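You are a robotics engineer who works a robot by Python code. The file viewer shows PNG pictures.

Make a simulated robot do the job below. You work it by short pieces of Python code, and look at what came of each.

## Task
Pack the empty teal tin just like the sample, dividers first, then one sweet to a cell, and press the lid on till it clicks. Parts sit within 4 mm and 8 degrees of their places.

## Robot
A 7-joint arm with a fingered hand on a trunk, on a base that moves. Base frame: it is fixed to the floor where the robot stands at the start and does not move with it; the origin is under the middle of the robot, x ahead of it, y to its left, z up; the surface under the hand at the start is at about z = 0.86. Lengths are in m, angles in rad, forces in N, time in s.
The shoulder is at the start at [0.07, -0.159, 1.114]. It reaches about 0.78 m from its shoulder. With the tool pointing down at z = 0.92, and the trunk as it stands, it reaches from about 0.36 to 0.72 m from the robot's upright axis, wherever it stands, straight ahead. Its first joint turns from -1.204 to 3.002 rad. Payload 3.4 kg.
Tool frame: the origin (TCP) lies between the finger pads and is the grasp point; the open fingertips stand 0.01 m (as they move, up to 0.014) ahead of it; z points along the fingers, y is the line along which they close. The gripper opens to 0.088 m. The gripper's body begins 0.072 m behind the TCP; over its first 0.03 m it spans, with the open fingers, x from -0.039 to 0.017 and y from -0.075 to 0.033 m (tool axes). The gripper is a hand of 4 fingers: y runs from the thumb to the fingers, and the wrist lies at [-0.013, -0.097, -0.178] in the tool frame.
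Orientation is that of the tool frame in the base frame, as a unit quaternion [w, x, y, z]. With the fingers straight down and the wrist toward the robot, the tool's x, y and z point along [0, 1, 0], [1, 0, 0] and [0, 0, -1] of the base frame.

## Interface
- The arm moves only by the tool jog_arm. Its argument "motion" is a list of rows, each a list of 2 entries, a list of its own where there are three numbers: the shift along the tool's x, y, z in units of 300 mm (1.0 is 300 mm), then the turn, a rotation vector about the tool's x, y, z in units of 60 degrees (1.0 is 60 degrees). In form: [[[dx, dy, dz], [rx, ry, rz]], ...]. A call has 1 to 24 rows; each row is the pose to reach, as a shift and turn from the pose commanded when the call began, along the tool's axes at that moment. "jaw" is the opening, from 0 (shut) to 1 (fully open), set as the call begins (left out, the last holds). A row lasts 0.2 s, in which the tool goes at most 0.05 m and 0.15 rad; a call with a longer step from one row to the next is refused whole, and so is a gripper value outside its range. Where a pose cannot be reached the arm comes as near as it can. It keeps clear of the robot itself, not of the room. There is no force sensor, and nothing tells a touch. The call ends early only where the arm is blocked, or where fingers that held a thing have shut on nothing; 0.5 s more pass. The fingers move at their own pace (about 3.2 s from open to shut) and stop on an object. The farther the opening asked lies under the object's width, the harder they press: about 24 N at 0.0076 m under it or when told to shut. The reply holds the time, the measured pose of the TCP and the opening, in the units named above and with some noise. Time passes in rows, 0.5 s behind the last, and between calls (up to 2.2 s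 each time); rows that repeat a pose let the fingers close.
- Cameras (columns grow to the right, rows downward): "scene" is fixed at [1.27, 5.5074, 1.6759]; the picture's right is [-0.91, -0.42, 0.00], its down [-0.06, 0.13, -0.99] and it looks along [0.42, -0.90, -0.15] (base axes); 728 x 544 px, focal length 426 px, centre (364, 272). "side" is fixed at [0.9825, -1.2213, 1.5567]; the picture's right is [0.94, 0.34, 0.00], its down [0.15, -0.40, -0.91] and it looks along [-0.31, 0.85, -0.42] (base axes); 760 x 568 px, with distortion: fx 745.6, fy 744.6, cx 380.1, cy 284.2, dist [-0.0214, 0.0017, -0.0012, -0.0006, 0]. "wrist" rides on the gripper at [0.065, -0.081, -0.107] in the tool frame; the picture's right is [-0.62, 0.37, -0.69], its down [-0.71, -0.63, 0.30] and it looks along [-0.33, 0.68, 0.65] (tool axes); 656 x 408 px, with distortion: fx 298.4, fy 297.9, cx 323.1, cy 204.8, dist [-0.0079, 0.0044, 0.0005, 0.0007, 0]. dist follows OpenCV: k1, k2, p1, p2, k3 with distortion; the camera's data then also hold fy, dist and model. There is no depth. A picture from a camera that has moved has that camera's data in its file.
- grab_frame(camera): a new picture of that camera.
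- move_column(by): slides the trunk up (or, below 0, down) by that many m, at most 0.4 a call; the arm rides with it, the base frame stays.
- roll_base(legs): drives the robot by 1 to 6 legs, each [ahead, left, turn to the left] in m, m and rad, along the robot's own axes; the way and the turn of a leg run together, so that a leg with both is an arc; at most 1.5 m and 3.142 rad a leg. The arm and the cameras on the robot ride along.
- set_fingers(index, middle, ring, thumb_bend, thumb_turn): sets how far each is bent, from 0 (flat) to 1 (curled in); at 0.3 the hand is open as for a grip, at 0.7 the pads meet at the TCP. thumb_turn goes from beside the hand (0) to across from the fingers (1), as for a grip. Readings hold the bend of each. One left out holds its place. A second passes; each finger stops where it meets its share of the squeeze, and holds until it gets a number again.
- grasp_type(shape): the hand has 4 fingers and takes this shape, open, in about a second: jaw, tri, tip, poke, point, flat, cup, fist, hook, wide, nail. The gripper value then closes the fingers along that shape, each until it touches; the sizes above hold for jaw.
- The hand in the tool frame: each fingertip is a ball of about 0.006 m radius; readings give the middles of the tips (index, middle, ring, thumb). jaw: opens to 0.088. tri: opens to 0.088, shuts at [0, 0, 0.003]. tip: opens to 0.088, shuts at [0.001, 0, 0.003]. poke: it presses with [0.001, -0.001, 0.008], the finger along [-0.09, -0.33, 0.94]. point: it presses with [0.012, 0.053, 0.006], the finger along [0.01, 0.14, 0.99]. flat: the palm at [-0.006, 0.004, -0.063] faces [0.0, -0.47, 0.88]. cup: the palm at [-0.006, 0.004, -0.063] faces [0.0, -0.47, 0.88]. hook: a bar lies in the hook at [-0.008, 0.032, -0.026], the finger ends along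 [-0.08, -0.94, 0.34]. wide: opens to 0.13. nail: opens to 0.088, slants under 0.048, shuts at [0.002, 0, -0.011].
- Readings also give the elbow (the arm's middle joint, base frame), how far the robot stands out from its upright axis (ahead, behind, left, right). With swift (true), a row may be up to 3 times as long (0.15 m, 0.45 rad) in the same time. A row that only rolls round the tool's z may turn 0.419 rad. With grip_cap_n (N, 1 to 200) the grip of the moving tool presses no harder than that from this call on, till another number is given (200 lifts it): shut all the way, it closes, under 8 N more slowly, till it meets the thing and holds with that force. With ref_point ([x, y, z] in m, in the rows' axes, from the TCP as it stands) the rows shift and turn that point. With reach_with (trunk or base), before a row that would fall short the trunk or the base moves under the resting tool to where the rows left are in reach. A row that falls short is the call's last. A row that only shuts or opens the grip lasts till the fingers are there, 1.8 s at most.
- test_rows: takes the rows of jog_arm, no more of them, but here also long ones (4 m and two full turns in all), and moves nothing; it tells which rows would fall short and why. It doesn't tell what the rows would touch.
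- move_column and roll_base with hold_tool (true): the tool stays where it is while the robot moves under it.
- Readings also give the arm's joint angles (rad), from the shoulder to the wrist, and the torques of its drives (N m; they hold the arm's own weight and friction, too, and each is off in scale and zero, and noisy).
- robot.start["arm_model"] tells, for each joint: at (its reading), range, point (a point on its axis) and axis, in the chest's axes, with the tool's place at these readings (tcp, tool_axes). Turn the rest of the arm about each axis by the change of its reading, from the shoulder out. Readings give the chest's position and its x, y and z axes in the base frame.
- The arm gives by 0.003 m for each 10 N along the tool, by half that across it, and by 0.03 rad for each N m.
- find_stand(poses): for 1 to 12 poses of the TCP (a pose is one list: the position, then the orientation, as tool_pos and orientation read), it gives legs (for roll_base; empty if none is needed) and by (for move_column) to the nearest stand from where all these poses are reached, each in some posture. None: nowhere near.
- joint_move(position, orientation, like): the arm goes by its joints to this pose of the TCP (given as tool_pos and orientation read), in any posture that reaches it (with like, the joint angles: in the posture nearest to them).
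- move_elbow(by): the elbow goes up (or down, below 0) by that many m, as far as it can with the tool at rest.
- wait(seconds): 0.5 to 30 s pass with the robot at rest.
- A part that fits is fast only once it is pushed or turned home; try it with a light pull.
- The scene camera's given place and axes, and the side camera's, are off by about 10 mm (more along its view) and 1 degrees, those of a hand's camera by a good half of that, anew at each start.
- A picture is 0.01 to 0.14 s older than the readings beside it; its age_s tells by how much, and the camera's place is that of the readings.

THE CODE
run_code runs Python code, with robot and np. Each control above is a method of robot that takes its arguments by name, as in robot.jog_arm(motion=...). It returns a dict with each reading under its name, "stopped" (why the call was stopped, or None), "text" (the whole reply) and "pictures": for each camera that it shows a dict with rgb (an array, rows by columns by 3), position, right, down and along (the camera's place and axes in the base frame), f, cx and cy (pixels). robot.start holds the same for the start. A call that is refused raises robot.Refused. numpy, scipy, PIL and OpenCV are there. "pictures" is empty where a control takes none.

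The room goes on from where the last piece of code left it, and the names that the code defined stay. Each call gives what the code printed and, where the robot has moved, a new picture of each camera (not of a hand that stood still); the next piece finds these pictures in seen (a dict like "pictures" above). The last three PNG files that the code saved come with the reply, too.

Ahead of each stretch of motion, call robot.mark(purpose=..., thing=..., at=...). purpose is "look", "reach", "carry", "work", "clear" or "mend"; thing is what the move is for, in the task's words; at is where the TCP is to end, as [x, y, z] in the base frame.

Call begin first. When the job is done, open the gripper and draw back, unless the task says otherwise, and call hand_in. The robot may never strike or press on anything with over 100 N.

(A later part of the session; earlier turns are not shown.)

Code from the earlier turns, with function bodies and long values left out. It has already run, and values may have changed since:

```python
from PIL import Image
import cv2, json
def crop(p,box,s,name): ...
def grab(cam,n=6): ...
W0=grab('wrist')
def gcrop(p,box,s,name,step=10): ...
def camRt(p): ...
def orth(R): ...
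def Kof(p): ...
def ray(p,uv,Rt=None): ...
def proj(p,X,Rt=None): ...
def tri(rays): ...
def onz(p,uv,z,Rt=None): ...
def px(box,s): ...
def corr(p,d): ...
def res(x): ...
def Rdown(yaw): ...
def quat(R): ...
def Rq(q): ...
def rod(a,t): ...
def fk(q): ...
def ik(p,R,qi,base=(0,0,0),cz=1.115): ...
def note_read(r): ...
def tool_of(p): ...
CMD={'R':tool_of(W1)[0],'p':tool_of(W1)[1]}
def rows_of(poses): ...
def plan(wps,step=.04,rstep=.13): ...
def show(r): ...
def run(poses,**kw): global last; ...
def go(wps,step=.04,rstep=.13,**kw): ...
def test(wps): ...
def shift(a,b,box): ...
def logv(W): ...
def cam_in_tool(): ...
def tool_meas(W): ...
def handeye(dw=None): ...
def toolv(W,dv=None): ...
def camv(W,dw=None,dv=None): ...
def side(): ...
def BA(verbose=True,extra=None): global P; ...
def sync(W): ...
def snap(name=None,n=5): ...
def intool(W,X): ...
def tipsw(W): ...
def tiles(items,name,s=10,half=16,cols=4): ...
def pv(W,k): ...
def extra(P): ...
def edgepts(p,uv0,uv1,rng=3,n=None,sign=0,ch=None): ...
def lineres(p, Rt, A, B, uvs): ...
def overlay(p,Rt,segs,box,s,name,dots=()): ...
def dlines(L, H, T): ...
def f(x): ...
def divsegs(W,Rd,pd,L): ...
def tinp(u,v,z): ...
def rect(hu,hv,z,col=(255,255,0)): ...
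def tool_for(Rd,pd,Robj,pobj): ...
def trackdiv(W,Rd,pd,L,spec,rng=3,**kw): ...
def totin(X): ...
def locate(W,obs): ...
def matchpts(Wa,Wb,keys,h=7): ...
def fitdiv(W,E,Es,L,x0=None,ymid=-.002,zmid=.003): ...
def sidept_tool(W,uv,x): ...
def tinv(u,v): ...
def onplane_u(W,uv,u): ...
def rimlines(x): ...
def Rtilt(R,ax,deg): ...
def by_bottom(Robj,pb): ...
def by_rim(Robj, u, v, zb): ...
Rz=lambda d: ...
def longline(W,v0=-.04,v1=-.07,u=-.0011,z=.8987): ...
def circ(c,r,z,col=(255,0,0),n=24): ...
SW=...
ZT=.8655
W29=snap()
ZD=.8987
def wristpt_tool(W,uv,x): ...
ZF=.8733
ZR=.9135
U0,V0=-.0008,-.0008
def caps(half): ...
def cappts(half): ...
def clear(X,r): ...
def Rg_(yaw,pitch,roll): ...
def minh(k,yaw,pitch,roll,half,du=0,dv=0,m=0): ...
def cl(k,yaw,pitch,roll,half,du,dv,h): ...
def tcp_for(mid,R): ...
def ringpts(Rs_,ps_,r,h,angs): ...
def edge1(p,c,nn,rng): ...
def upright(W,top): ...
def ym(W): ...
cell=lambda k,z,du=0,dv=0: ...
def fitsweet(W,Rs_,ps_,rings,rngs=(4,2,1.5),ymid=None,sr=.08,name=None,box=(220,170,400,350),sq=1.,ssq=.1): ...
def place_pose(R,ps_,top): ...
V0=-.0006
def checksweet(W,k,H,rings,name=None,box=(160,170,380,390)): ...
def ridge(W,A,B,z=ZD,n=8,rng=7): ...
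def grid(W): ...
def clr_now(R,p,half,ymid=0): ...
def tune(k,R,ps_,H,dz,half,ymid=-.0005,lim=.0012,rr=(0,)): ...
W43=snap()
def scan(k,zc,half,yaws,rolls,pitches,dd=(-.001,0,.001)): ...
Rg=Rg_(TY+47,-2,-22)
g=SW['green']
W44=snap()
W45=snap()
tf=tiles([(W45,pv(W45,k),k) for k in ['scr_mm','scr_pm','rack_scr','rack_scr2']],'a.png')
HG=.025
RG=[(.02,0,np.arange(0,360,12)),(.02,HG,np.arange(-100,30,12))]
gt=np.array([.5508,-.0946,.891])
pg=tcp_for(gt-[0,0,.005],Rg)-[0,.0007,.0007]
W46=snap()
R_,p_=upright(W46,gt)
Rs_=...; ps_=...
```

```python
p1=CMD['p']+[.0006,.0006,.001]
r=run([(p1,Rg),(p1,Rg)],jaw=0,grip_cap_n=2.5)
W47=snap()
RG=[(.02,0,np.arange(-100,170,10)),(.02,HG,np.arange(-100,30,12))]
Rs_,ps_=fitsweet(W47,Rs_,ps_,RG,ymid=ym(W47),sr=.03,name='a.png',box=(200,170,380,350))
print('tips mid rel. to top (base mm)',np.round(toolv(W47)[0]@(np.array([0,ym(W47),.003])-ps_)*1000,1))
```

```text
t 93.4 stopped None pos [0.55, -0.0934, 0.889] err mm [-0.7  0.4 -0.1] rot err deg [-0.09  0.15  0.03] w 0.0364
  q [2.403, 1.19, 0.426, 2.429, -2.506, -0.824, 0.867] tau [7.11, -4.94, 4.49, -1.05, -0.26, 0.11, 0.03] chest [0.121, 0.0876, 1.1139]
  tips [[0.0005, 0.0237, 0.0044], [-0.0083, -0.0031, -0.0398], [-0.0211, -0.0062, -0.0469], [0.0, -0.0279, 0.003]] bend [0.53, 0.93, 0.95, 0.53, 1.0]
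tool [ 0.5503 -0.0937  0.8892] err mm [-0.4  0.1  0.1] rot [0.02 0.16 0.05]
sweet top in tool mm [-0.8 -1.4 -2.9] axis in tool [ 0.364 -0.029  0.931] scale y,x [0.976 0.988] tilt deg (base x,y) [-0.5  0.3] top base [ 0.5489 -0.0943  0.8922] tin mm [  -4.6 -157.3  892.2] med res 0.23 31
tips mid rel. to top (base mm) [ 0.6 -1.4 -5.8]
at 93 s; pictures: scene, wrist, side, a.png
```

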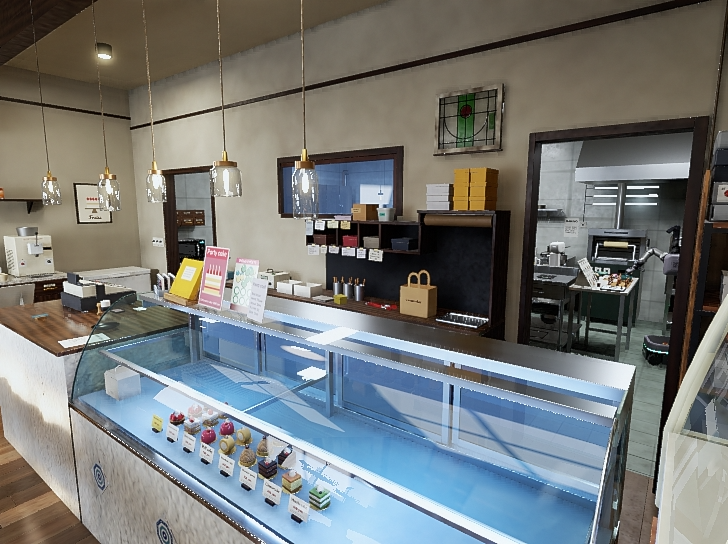

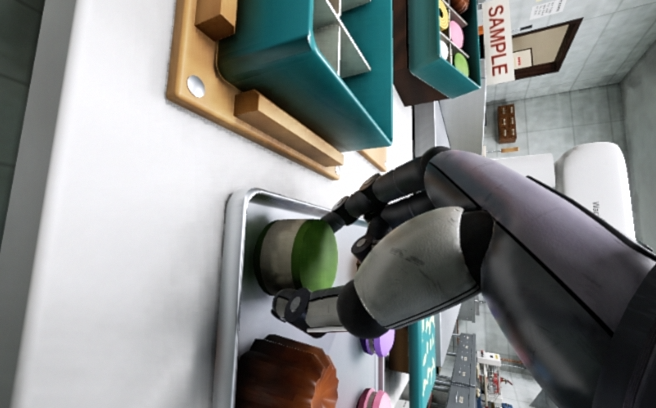

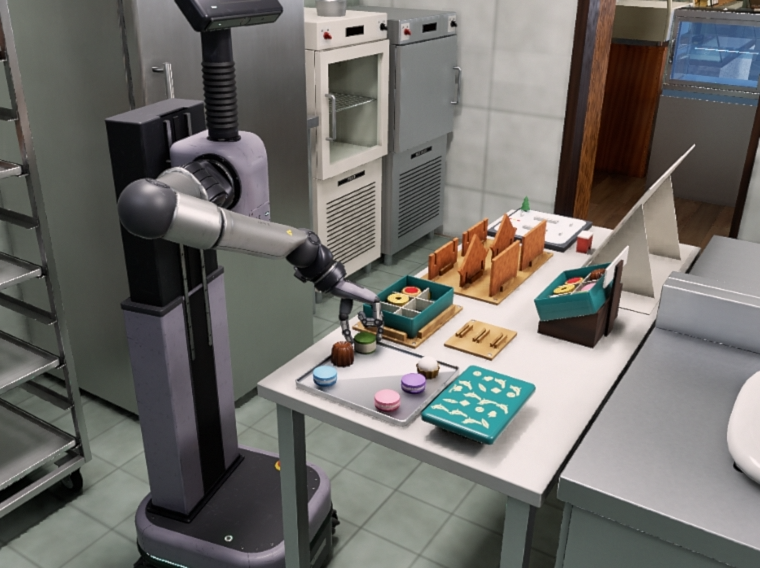

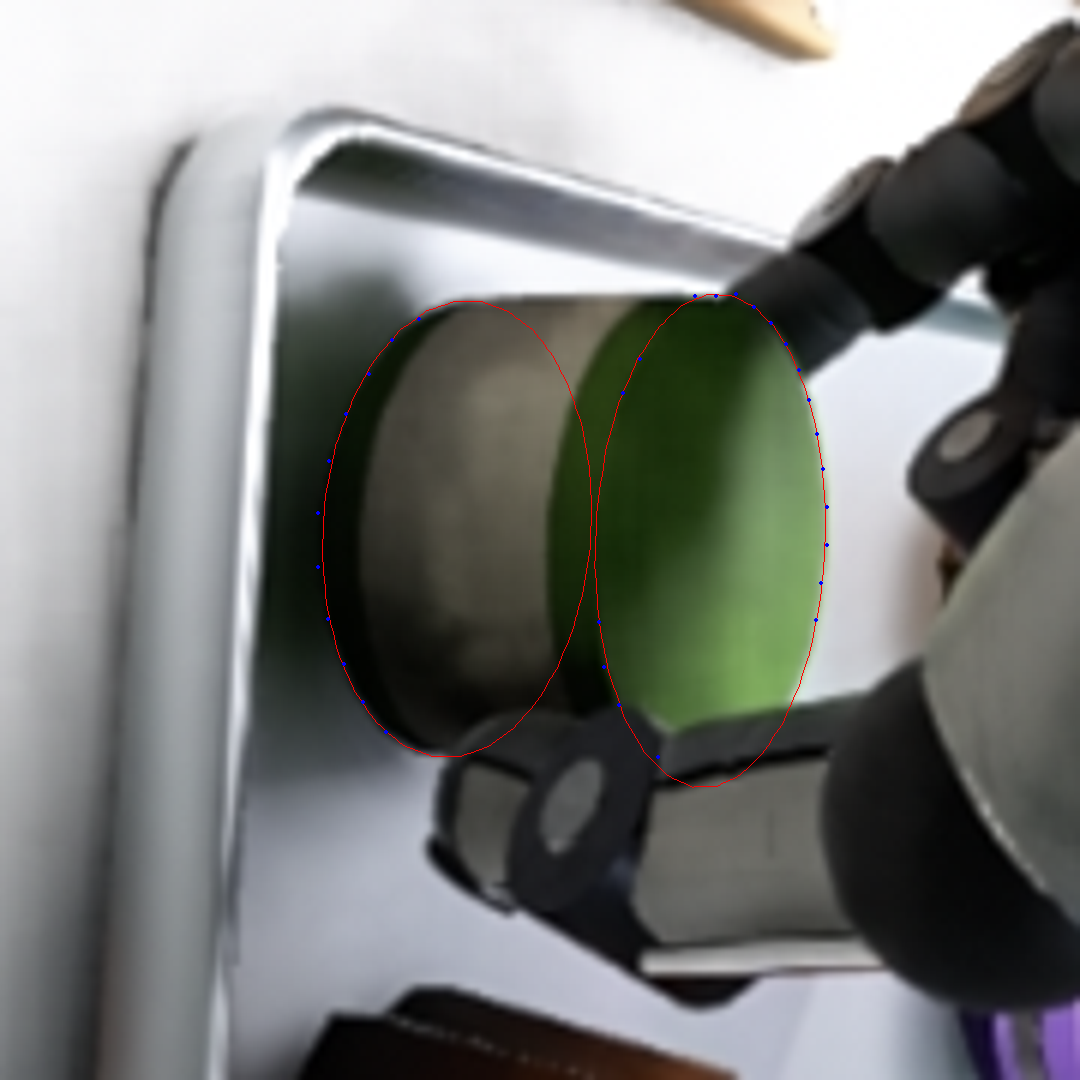

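```python
pb=place_pose(Rg,ps_,cell('green',ZF+HG+.003))
robot.mark(purpose='carry',thing='green cake',at=pb.tolist())
p0=CMD['p'].copy()
r=go([(p0+[0,0,.008],None,.008),(p0+[0,0,.028],None,.02),(p0+[.003,.005,.055],None,.03),([.575,-.05,.955],None,.03),([pb[0]-.006,pb[1]-.01,.953],None,.03),([pb[0],pb[1],.943],None,.02)])
W48=snap()
Rs_,ps_=fitsweet(W48,Rs_,ps_,RG,ymid=ym(W48),sr=.05,name='a.png',box=(200,170,380,350))
grid(W48)
print({k:np.round(pv(W48,k),1) for k in ['scr_mm','scr_pm','scr_mp','scr_pp','rack_scr','rack_scr2','gb_scr','gb_scr2']})
```

```text
t 95.6 stopped None pos [0.6024, -0.0011, 0.9399] err mm [-0.7  0.6 -3.1] rot err deg [ 0.28  0.08 -0.02] w 0.0347
  q [2.318, 0.721, 0.728, 2.243, -2.224, -0.841, 1.07] tau [9.31, -2.65, 4.74, -3.29, -0.36, 0.0, 0.06] chest [0.1214, 0.088, 1.1139]
  tips [[0.0003, 0.0208, 0.0033], [-0.0064, -0.0029, -0.0428], [-0.0215, -0.0062, -0.0498], [0.0003, -0.026, 0.002]] bend [0.56, 0.96, 0.98, 0.53, 1.0]
tool [ 0.6024 -0.0015  0.9407] err mm [-0.7  0.2 -2.3] rot [ 0.15  0.04 -0.12]
sweet top in tool mm [-1.1 -2.3 -3.2] axis in tool [ 0.376 -0.02   0.926] scale y,x [0.918 1.001] tilt deg (base x,y) [-0.6 -0.7] top base [ 0.6003 -0.0027  0.9439] tin mm [ 25.7 -56.7 943.9] med res 0.14 29
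long v+ -1.3 (8); long mid -1.4 (8); long v- -1.5 (6); s+ near 25.5 (6); s+ far 28.1 (8); s- near -28.8 (8); s- far -26.7 (8); 
{'scr_mm': array([-29.7, 378.2]), 'scr_pm': array([249.7, 305.8]), 'scr_mp': array([  59.2, -118.6]), 'scr_pp': array([263. ,  60.7]), 'rack_scr': array([296.7, 134.1]), 'rack_scr2': array([333.3, 247.7]), 'gb_scr': array([299.4,  21.9]), 'gb_scr2': array([  79.5, -264.9])}
at 96 s; pictures: scene, wrist, side, a.png
```

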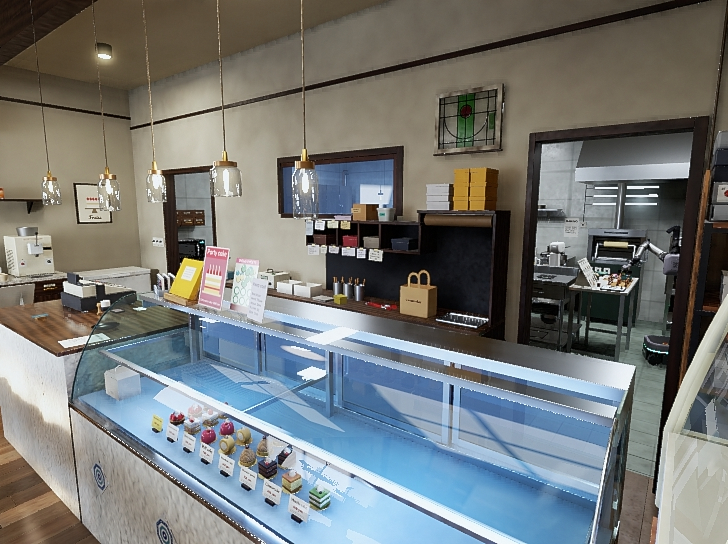

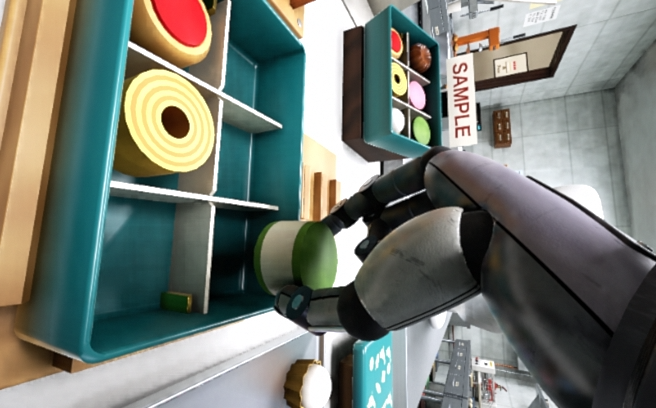

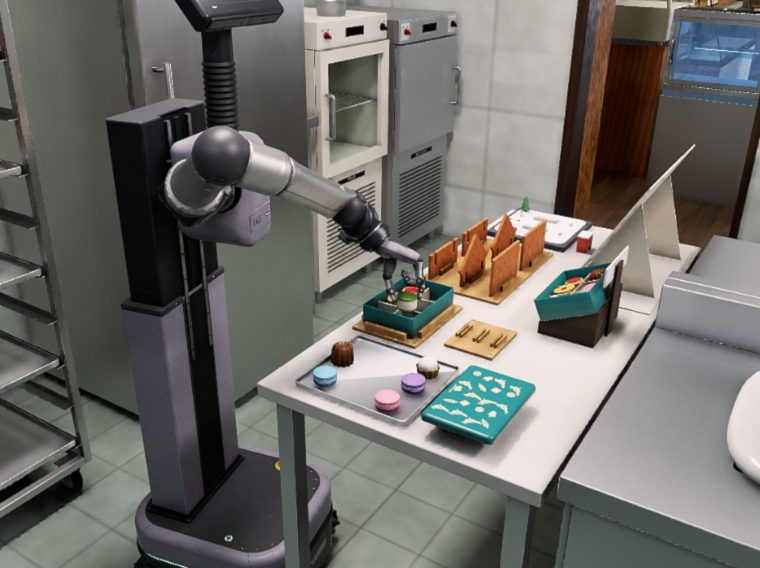

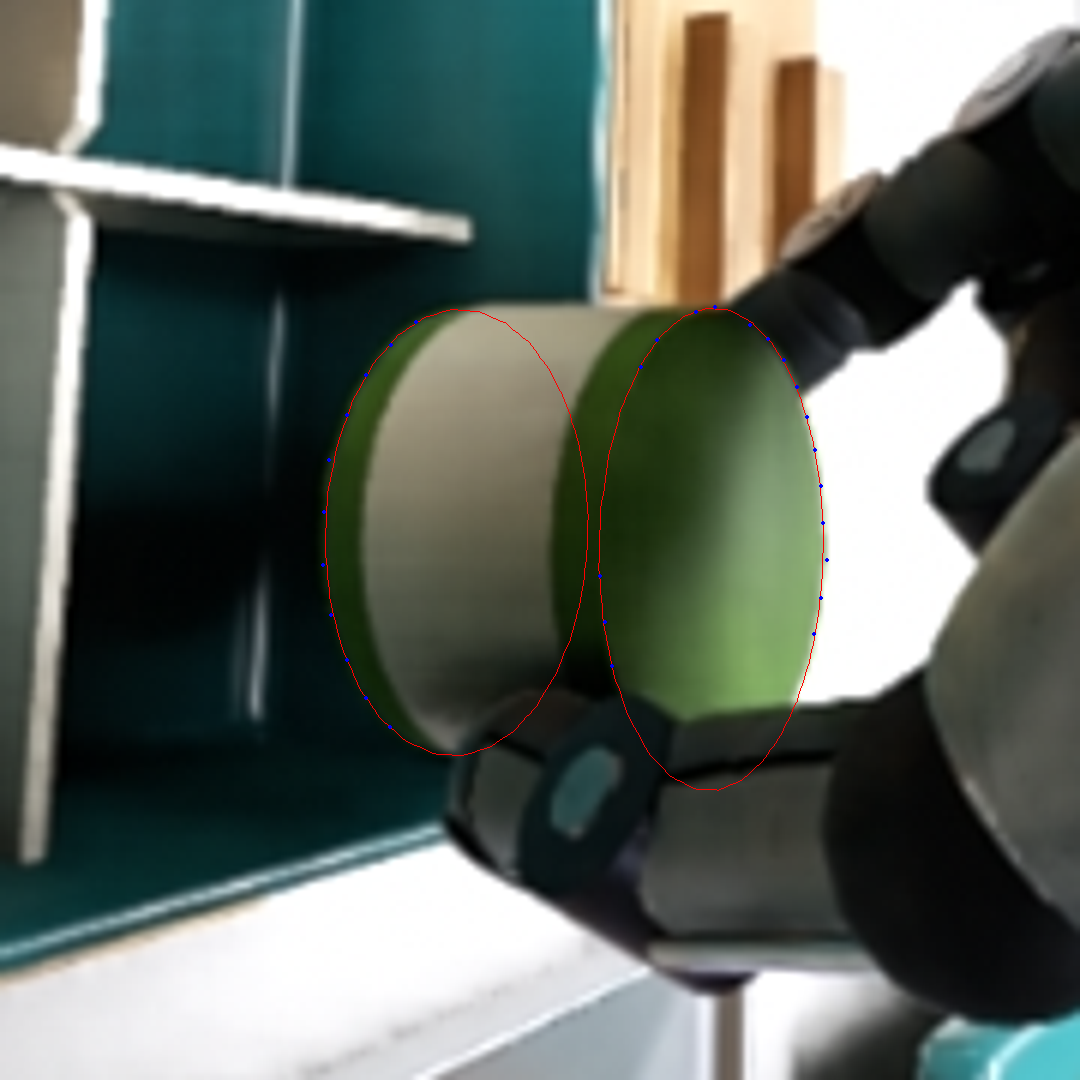

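```python
for dz in (.001,.003,.005):
    o=tune('green',Rg,ps_+[0,.001,0],HG,dz,.027)
du,dv,_=tune('green',Rg,ps_+[0,.001,0],HG,.003,.027)
pb=place_pose(Rg,ps_+[0,.001,0],cell('green',ZF+HG+.003,du,dv))
print(pb,[clr_now(Rg,pb+[0,0,e],.0234,-.0023) for e in (0,.005,.01)],clr_now(Rg,pb,.027,-.0005))
pc=pb+[.0004,0,0]
r=go([(pc+[0,0,.022],None,.012),(pc+[0,0,.004],None,.007)])
W49=snap()
Rs_,ps_=fitsweet(W49,Rs_,ps_,RG[:1],ymid=ym(W49),sr=.03,sq=.92,name='a.png',box=(200,170,380,350))
grid(W49)
```

```text
0.001 [-2.3265  0.0004 -0.0012  0.    ]
0.003 [-1.68    0.     -0.0008  0.    ]
0.005 [-1.08   -0.0008  0.      0.    ]
0.003 [-1.68    0.     -0.0008  0.    ]
[ 0.6028 -0.0023  0.898 ] [array([ 1.1, -0.5, 13.5]), array([ 1.2, -0.3, 17.4]), array([ 1.5,  0.4, 21.7])] [-1.6 -1.5 12.7]
t 97.1 stopped None pos [0.6022, -0.0019, 0.9009] err mm [-1.   0.4 -1.1] rot err deg [ 0.18 -0.12  0.  ] w 0.0344
  q [2.196, 0.709, 0.71, 2.229, -2.395, -0.852, 1.171] tau [9.51, -2.16, 4.0, -2.93, -0.32, -0.12, 0.03] chest [0.1218, 0.089, 1.1138]
  tips [[0.0003, 0.0208, 0.0033], [-0.0064, -0.0029, -0.0428], [-0.0215, -0.0062, -0.0498], [-0.0003, -0.0252, 0.0023]] bend [0.56, 0.96, 0.98, 0.53, 1.0]
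tool [ 0.6024 -0.0026  0.9013] err mm [-0.7 -0.3 -0.7] rot [ 0.06 -0.08  0.01]
sweet top in tool mm [-1.2 -1.9 -3.3] axis in tool [ 0.367 -0.018  0.93 ] scale y,x [0.912 1.005] tilt deg (base x,y) [-1.1 -0.2] top base [ 0.6007 -0.0036  0.9046] tin mm [ 26.2 -57.5 904.6] med res 0.32 22
long v+ -2.0 (5); long mid -2.1 (7); long v- -2.1 (3); s+ far 26.3 (8); s- near -30.0 (5); s- far -28.6 (4);
at 97 s; pictures: scene, wrist, side, a.png
```

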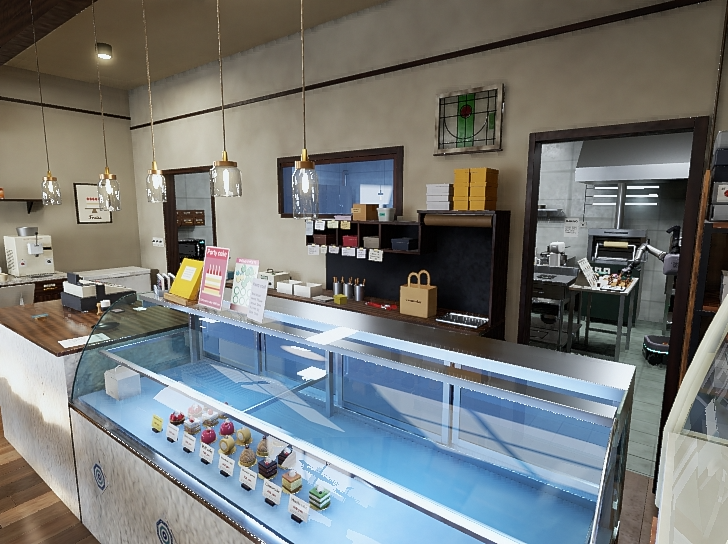

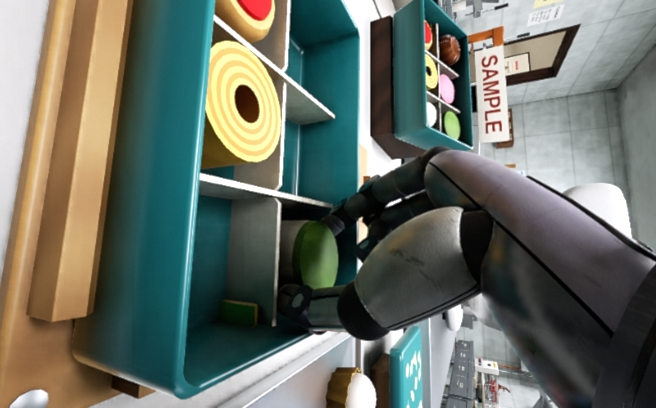

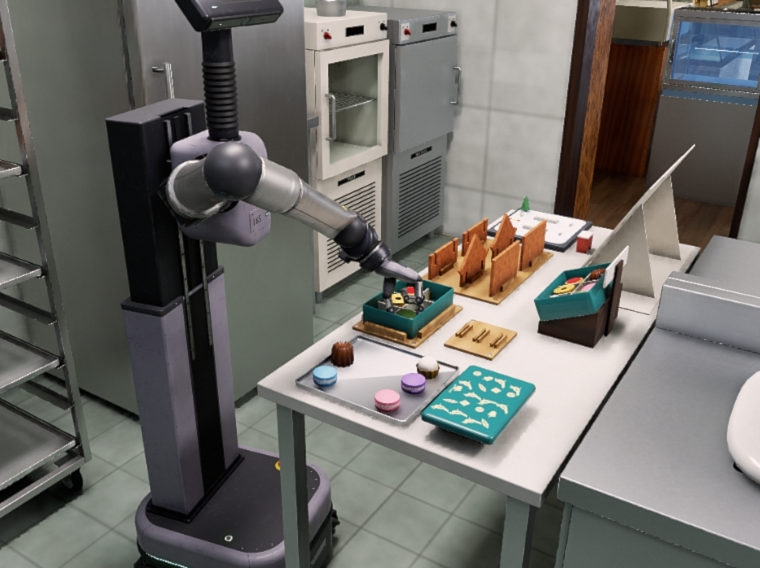

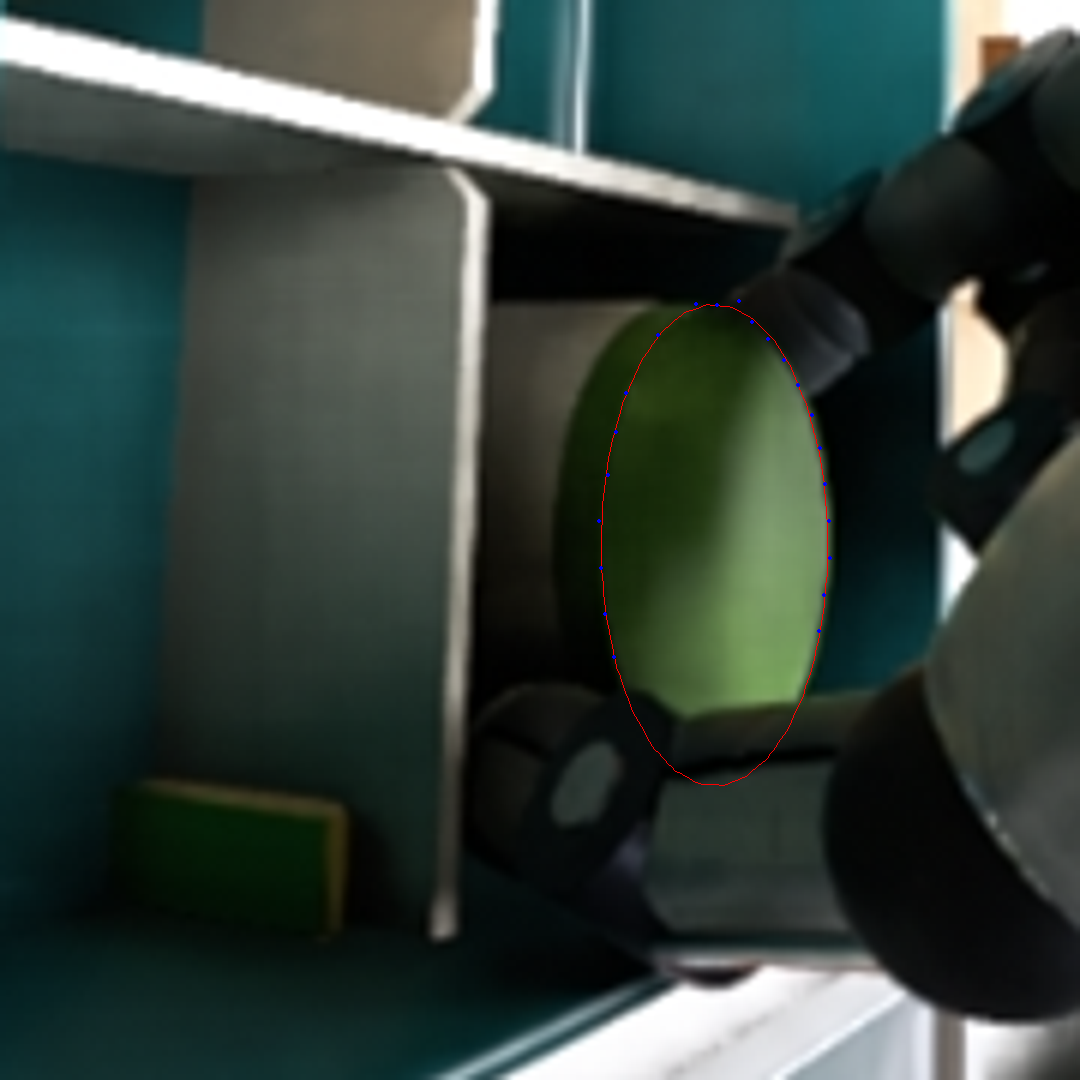

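```python
r=go([(CMD['p']+[0,0,-.004],None,.004)])
robot.mark(purpose='clear',thing='green cake',at=(CMD['p']+[0,0,.015]).tolist())
p0=CMD['p'].copy()
r=run([(p0,Rg),(p0+[0,0,.001],Rg),(p0+[0,0,.003],Rg),(p0+[0,0,.005],Rg),(p0+[0,0,.008],Rg)],jaw=.49)
W50=snap()
if r['stopped']: sync(W50)
checksweet(W50,'green',HG,RG[:1],name='a.png',box=(200,170,380,350)); grid(W50)
```

```text
t 97.7 stopped None pos [0.6034, -0.0016, 0.898] err mm [0.2 0.7 0. ] rot err deg [ 0.18 -0.12  0.  ] w 0.0344
  q [2.18, 0.703, 0.714, 2.222, -2.409, -0.853, 1.182] tau [9.77, -1.52, 4.26, -2.37, -0.4, -0.01, 0.02] chest [0.1219, 0.0888, 1.1137]
  tips [[0.0003, 0.0208, 0.0033], [-0.0064, -0.0029, -0.0428], [-0.0215, -0.0062, -0.0498], [-0.0003, -0.0252, 0.0023]] bend [0.56, 0.96, 0.98, 0.53, 1.0]
t 100.2 stopped None pos [0.6043, -0.0015, 0.906] err mm [1.1 0.8 0. ] rot err deg [ 0.13  0.04 -0.03] w 0.0433
  q [2.208, 0.707, 0.714, 2.225, -2.374, -0.845, 1.161] tau [10.58, -1.09, 3.99, -2.38, -0.13, -0.51, -0.11] chest [0.1222, 0.0894, 1.1137]
  tips [[-0.0005, 0.025, 0.0026], [-0.0064, -0.0029, -0.0428], [-0.0215, -0.0062, -0.0498], [0.0032, -0.0315, 0.002]] bend [0.52, 0.96, 0.98, 0.5, 0.98]
tool [ 0.6042 -0.0009  0.9062] err mm [1.  1.4 0.2] rot [ 0.1   0.02 -0.06]
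sweet top in tool mm [ 1.6 -1.2  5.9] axis in tool [ 0.372 -0.036  0.928] scale y,x [0.999 1.007] tilt deg (base x,y) [-0.   0.1] top base [ 0.6038 -0.002   0.9001] tin mm [ 28.8 -55.3 900.1] med res 0.08 26
green off its place (u,v) mm [5.1 0.5]
long v+ -0.7 (6); long mid -0.7 (8); long v- -0.7 (5); s+ near 25.0 (4); s+ far 27.3 (8); s- near -29.6 (7); s- far -27.7 (5);
at 100 s; pictures: scene, wrist, side, a.png
```

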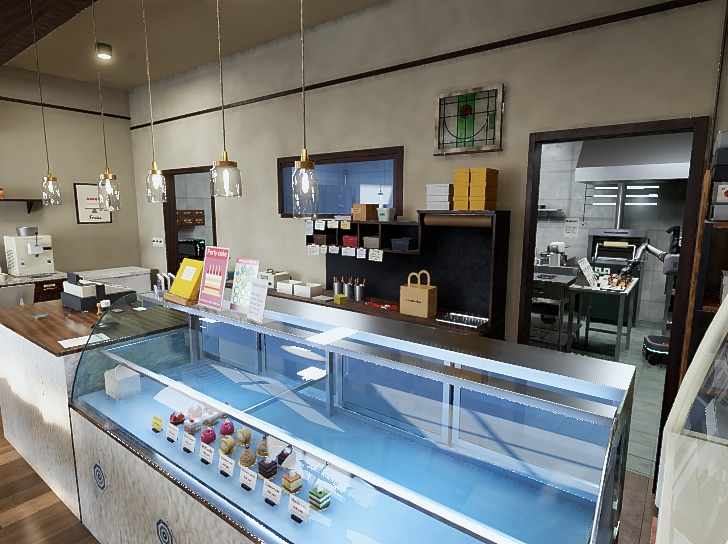

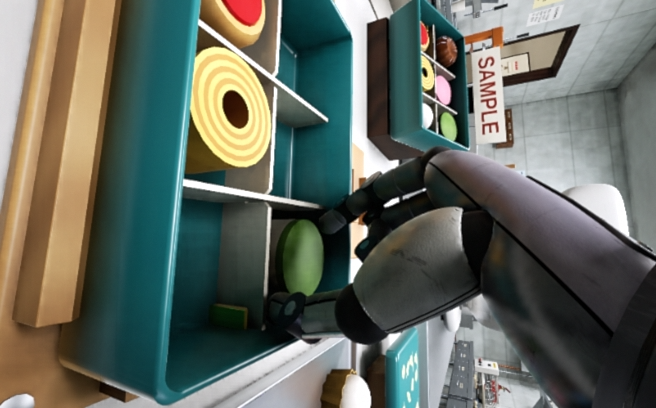

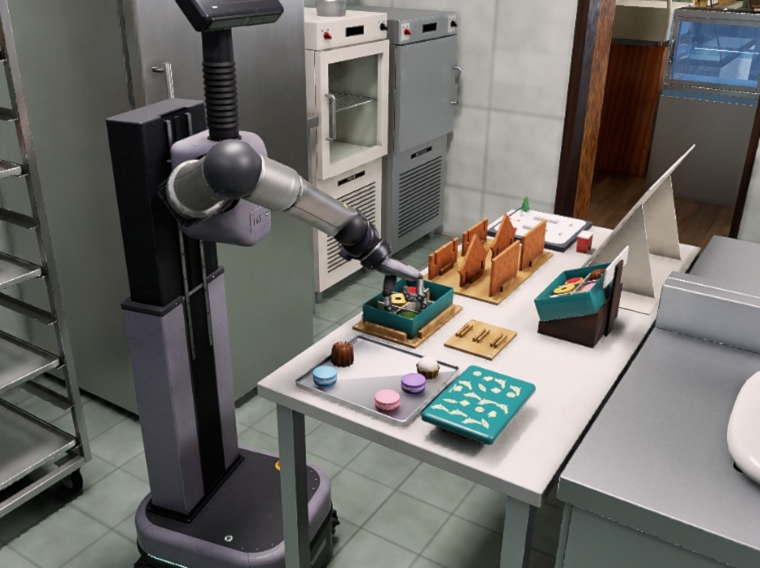

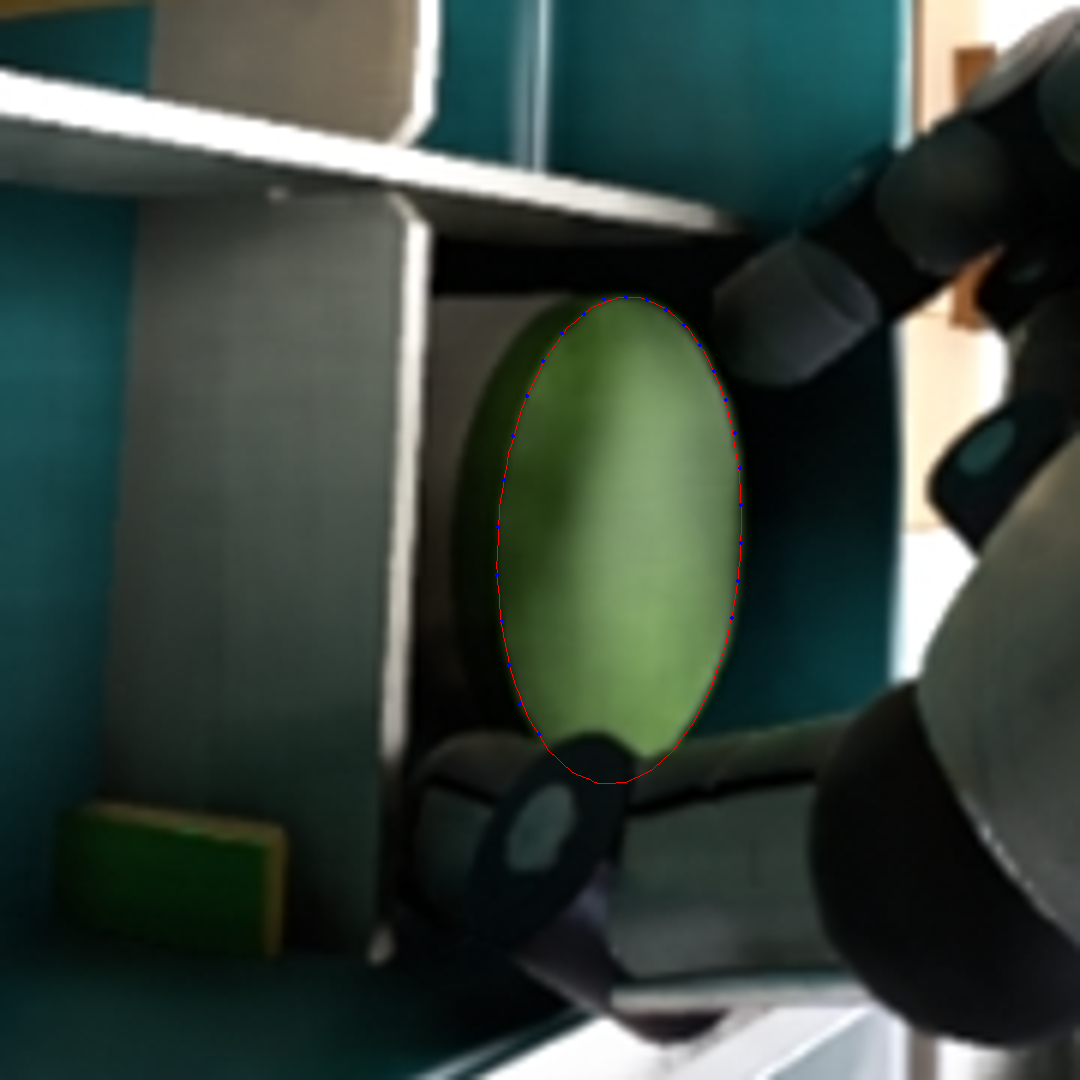

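```python
S=grab('side',12)
overlay(S,side(),circ(cell('green',0),.02,ZF+.0255),(385,285,435,325),20,'a.png')
im=Image.fromarray(np.clip((S['rgb'][285:325,385:435]/255.)**.6*300,0,255).astype(np.uint8)).resize((1000,800),Image.BICUBIC); im.save('b.png')
print(proj(S,np.array([cell('green',.899),cell('green',.899,.004)]),side()))
```

```text
[[406.6199 316.4466]
 [408.4093 316.978 ]]
at 100 s; pictures: a.png, b.png
```

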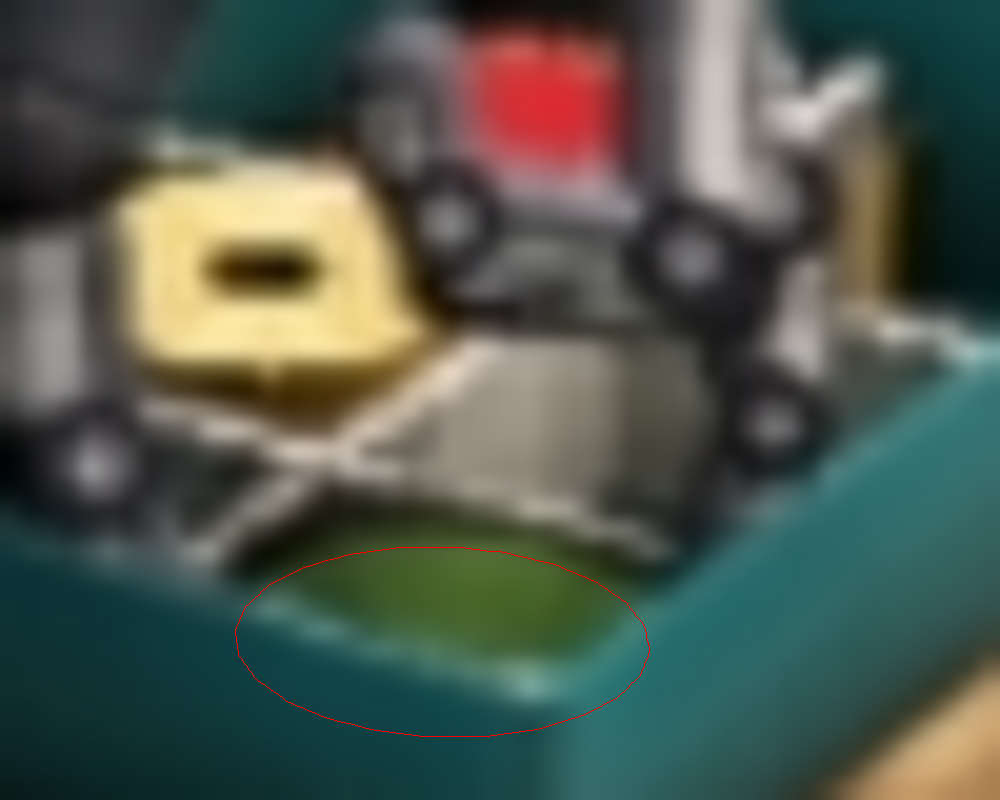

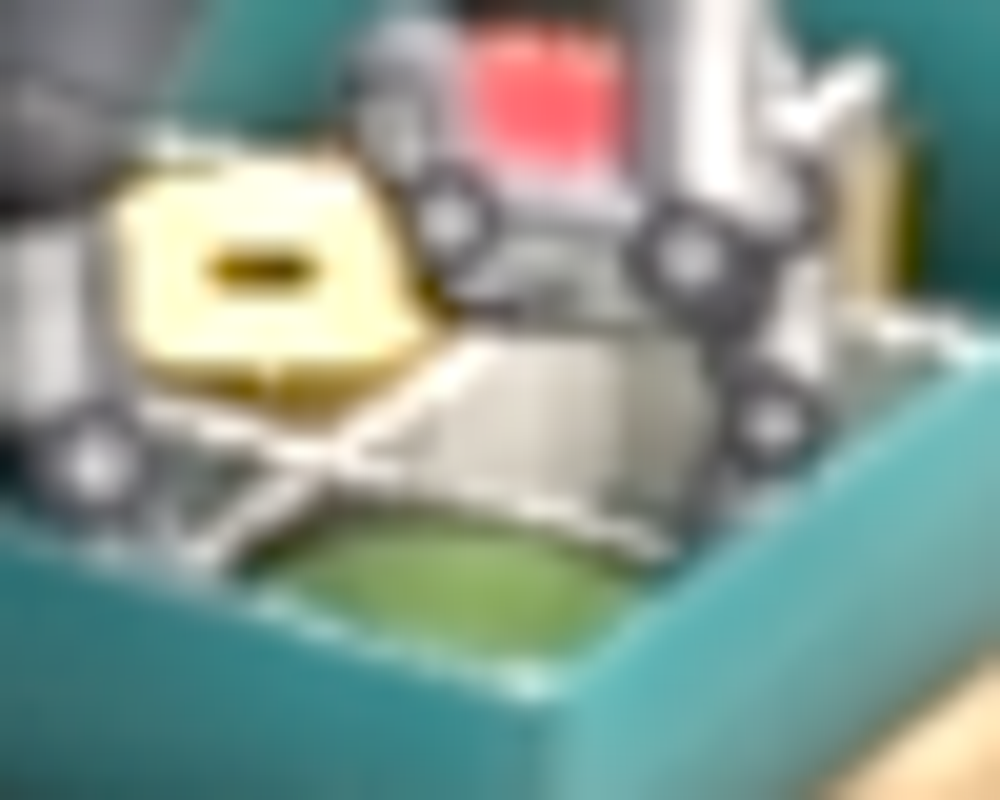

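```python
def sidecmp(A,B,box,s=10,name='a.png'):
    ims=[Image.fromarray(q['rgb']).crop(box).resize(((box[2]-box[0])*s,(box[3]-box[1])*s),Image.BICUBIC) for q in (A,B)]
    im=Image.new('RGB',(ims[0].width,ims[0].height*2)); im.paste(ims[0],(0,0)); im.paste(ims[1],(0,ims[0].height)); im.save(name)
sidecmp(W45['side'],S,(350,280,470,345))
def ecc(A,B,box):
    a=cv2.cvtColor(A['rgb'],cv2.COLOR_RGB2GRAY).astype(np.float32); b=cv2.cvtColor(B['rgb'],cv2.COLOR_RGB2GRAY).astype(np.float32)
    M=np.array([[1,0,box[0]],[0,1,box[1]]],np.float32); cc,M=cv2.findTransformECC(a[box[1]:box[3],box[0]:box[2]],b,M,cv2.MOTION_TRANSLATION,(3,100,1e-6),None,1); return np.round(M[:,2]-box[:2],2),round(cc,3)
for q in (W48['side'],W49['side'],S,W43['side'],W44['side']): print(ecc(W45['side'],q,(406,319,420,328)),ecc(W45['side'],q,(358,300,372,312)),ecc(W45['side'],q,(445,282,458,295)))
```

```text
(array([-0.07, -0.04]), 0.997) (array([1.27, 5.36]), 0.492) (array([ 0.01, -0.01]), 0.999)
(array([-0.42,  0.45]), 0.994) (array([0.92, 5.63]), 0.495) (array([-0.05,  0.16]), 0.995)
(array([-0.37,  0.51]), 0.993) (array([0.97, 5.73]), 0.503) (array([-0.05,  0.18]), 0.992)
(array([-0.53,  2.06]), 0.915) (array([0.94, 3.4 ]), 0.572) (array([-0.89, -2.46]), 0.917)
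(array([-0.03,  0.06]), 0.997) (array([1.36, 3.63]), 0.53) (array([ 0.03, -0.03]), 1.0)
at 100 s; pictures: a.png
```

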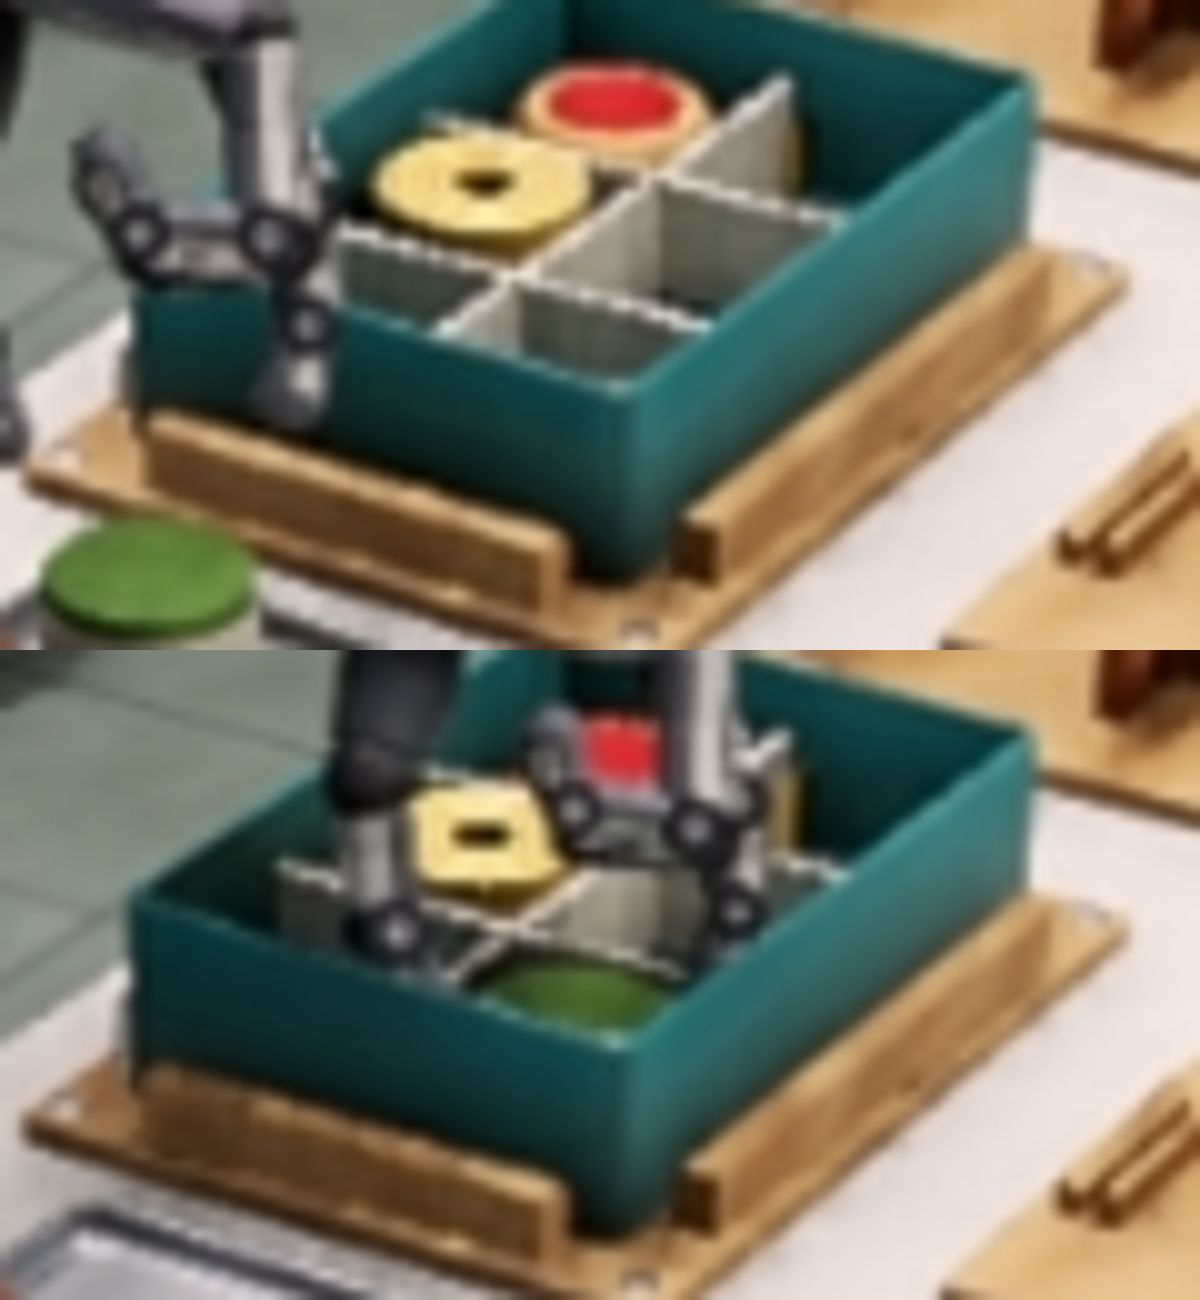

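```python
sg=[(tinp(U0,-.082,ZD),tinp(U0,.08,ZD)),(tinp(-.054,V0-.0277,ZD),tinp(.053,V0-.0277,ZD)),(tinp(-.054,V0+.0277,ZD),tinp(.053,V0+.0277,ZD))]
ims=[]
for q in (W45['side'],W47['side'],W49['side'],S):
    overlay(q,side(),sg,(375,285,435,325),11,'t.png'); ims.append(Image.open('t.png').copy())
im=Image.new('RGB',(1320,880))
for i,t in enumerate(ims): im.paste(t,((i%2)*660,(i//2)*440))
im.save('a.png')
overlay(W50,camv(W50),sg+[(a+tinv(U0,V0),b+tinv(U0,V0),c) for a,b,c in rect(.0543,.082,ZR)],(130,0,400,408),3,'b.png')
```

```text
at 100 s; pictures: t.png, a.png, b.png
```

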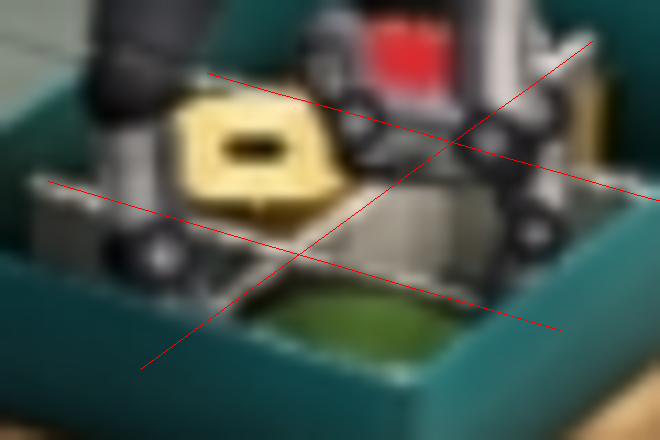

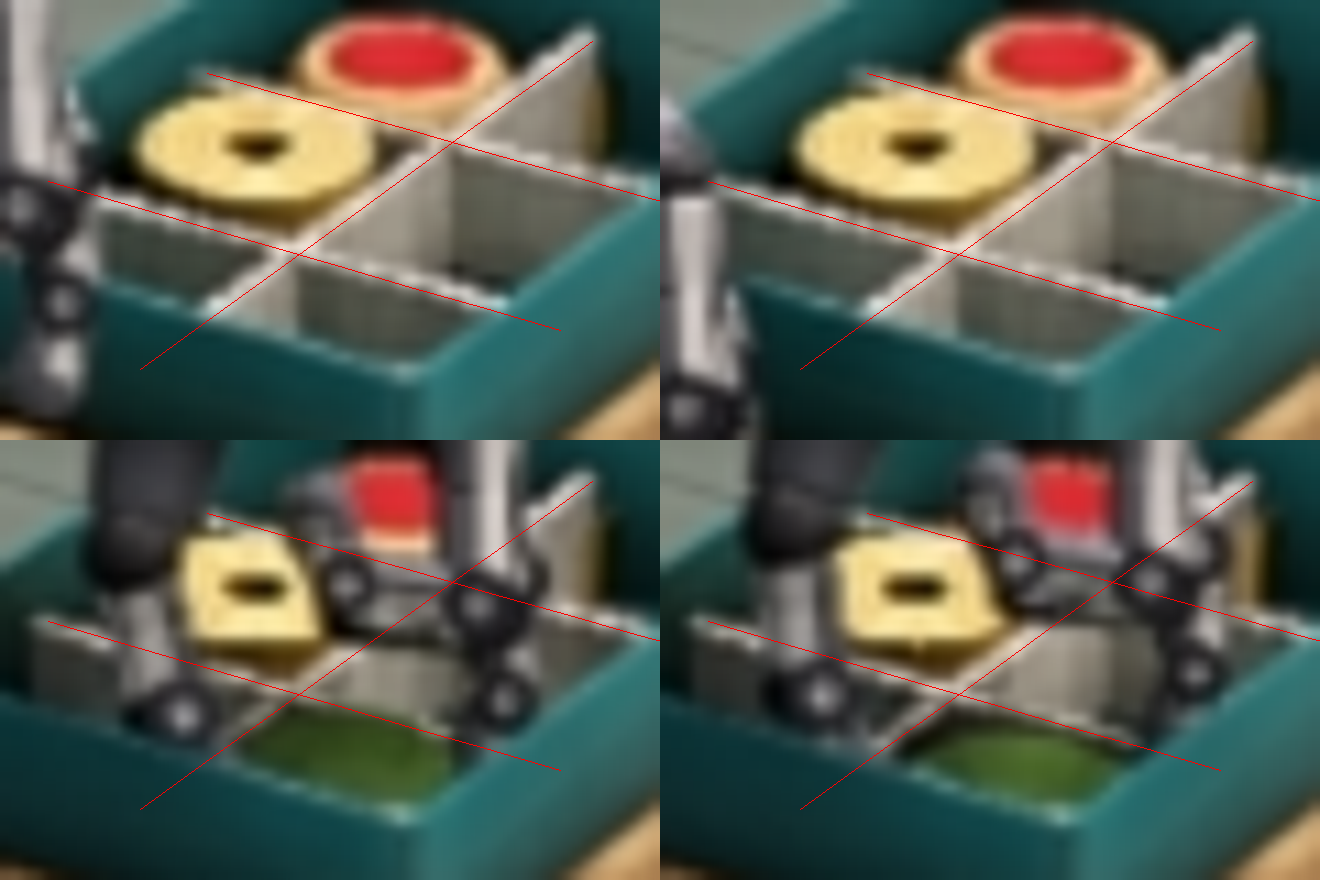

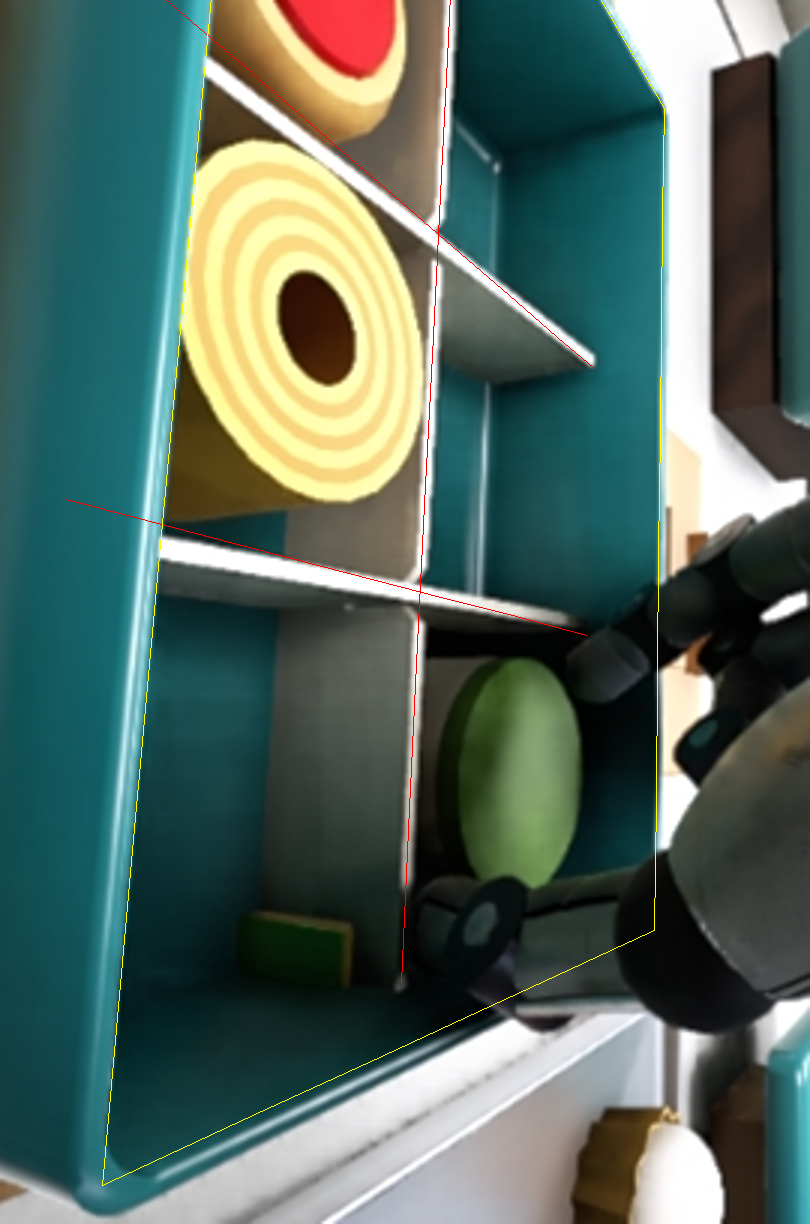

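```python
for zc in (.892,.895,.898):
    for yaws in ((44,47,50,53),(-53,-50,-47,-44)):
        print(zc,scan('pink',zc,.027,yaws,(-20,-10,0,10,20),(-12,-8,-4,0,4)))
ims=[]
for q in (W45,W0,W29):
    try:
        c=pv(q,np.array([*SW['pink'][0],.876])); print(c)
    except Exception as e: print(e)
overlay(W45,camv(W45),circ(SW['pink'][0],.0205,.885)+circ(SW['pink'][0],.0205,ZT)+circ(SW['purple'][0],.0205,.885),(290,318,390,408),9,'a.png')
c=proj(S,np.array([[*SW['pink'][0],.876]]),side())[0].astype(int)
overlay(S,side(),circ(SW['pink'][0],.0205,.885)+circ(SW['pink'][0],.0205,ZT)+circ(SW['purple'][0],.0205,.885),(c[0]-20,c[1]-32,c[0]+45,c[1]+18),16,'b.png')
```

```text
0.892 (np.float64(-2.6), 47, -4, -10, 0.001, 0, (np.float64(-2.5), np.float64(-1.7), np.float64(8.2)))
0.892 (np.float64(-2.6), -47, -4, 10, 0.001, 0, (np.float64(-2.5), np.float64(-1.7), np.float64(16.4)))
0.895 (np.float64(-1.4000000000000001), 47, -4, -10, 0, 0, (np.float64(-1.3), np.float64(-1.3), np.float64(11.2)))
0.895 (np.float64(-1.4000000000000001), -47, -4, 10, 0, 0, (np.float64(-1.3), np.float64(-1.3), np.float64(19.3)))
0.898 (np.float64(-0.8999999999999999), 50, -8, -20, 0.001, 0.001, (np.float64(-0.6), np.float64(-0.7), np.float64(18.2)))
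0.898 (np.float64(-0.8999999999999999), -50, -8, 20, 0.001, -0.001, (np.float64(-0.6), np.float64(-0.7), np.float64(17.3)))
[332.6716 407.9253]
[283.4264 325.9111]
[334.5434 301.227 ]
at 100 s; pictures: a.png, b.png
```

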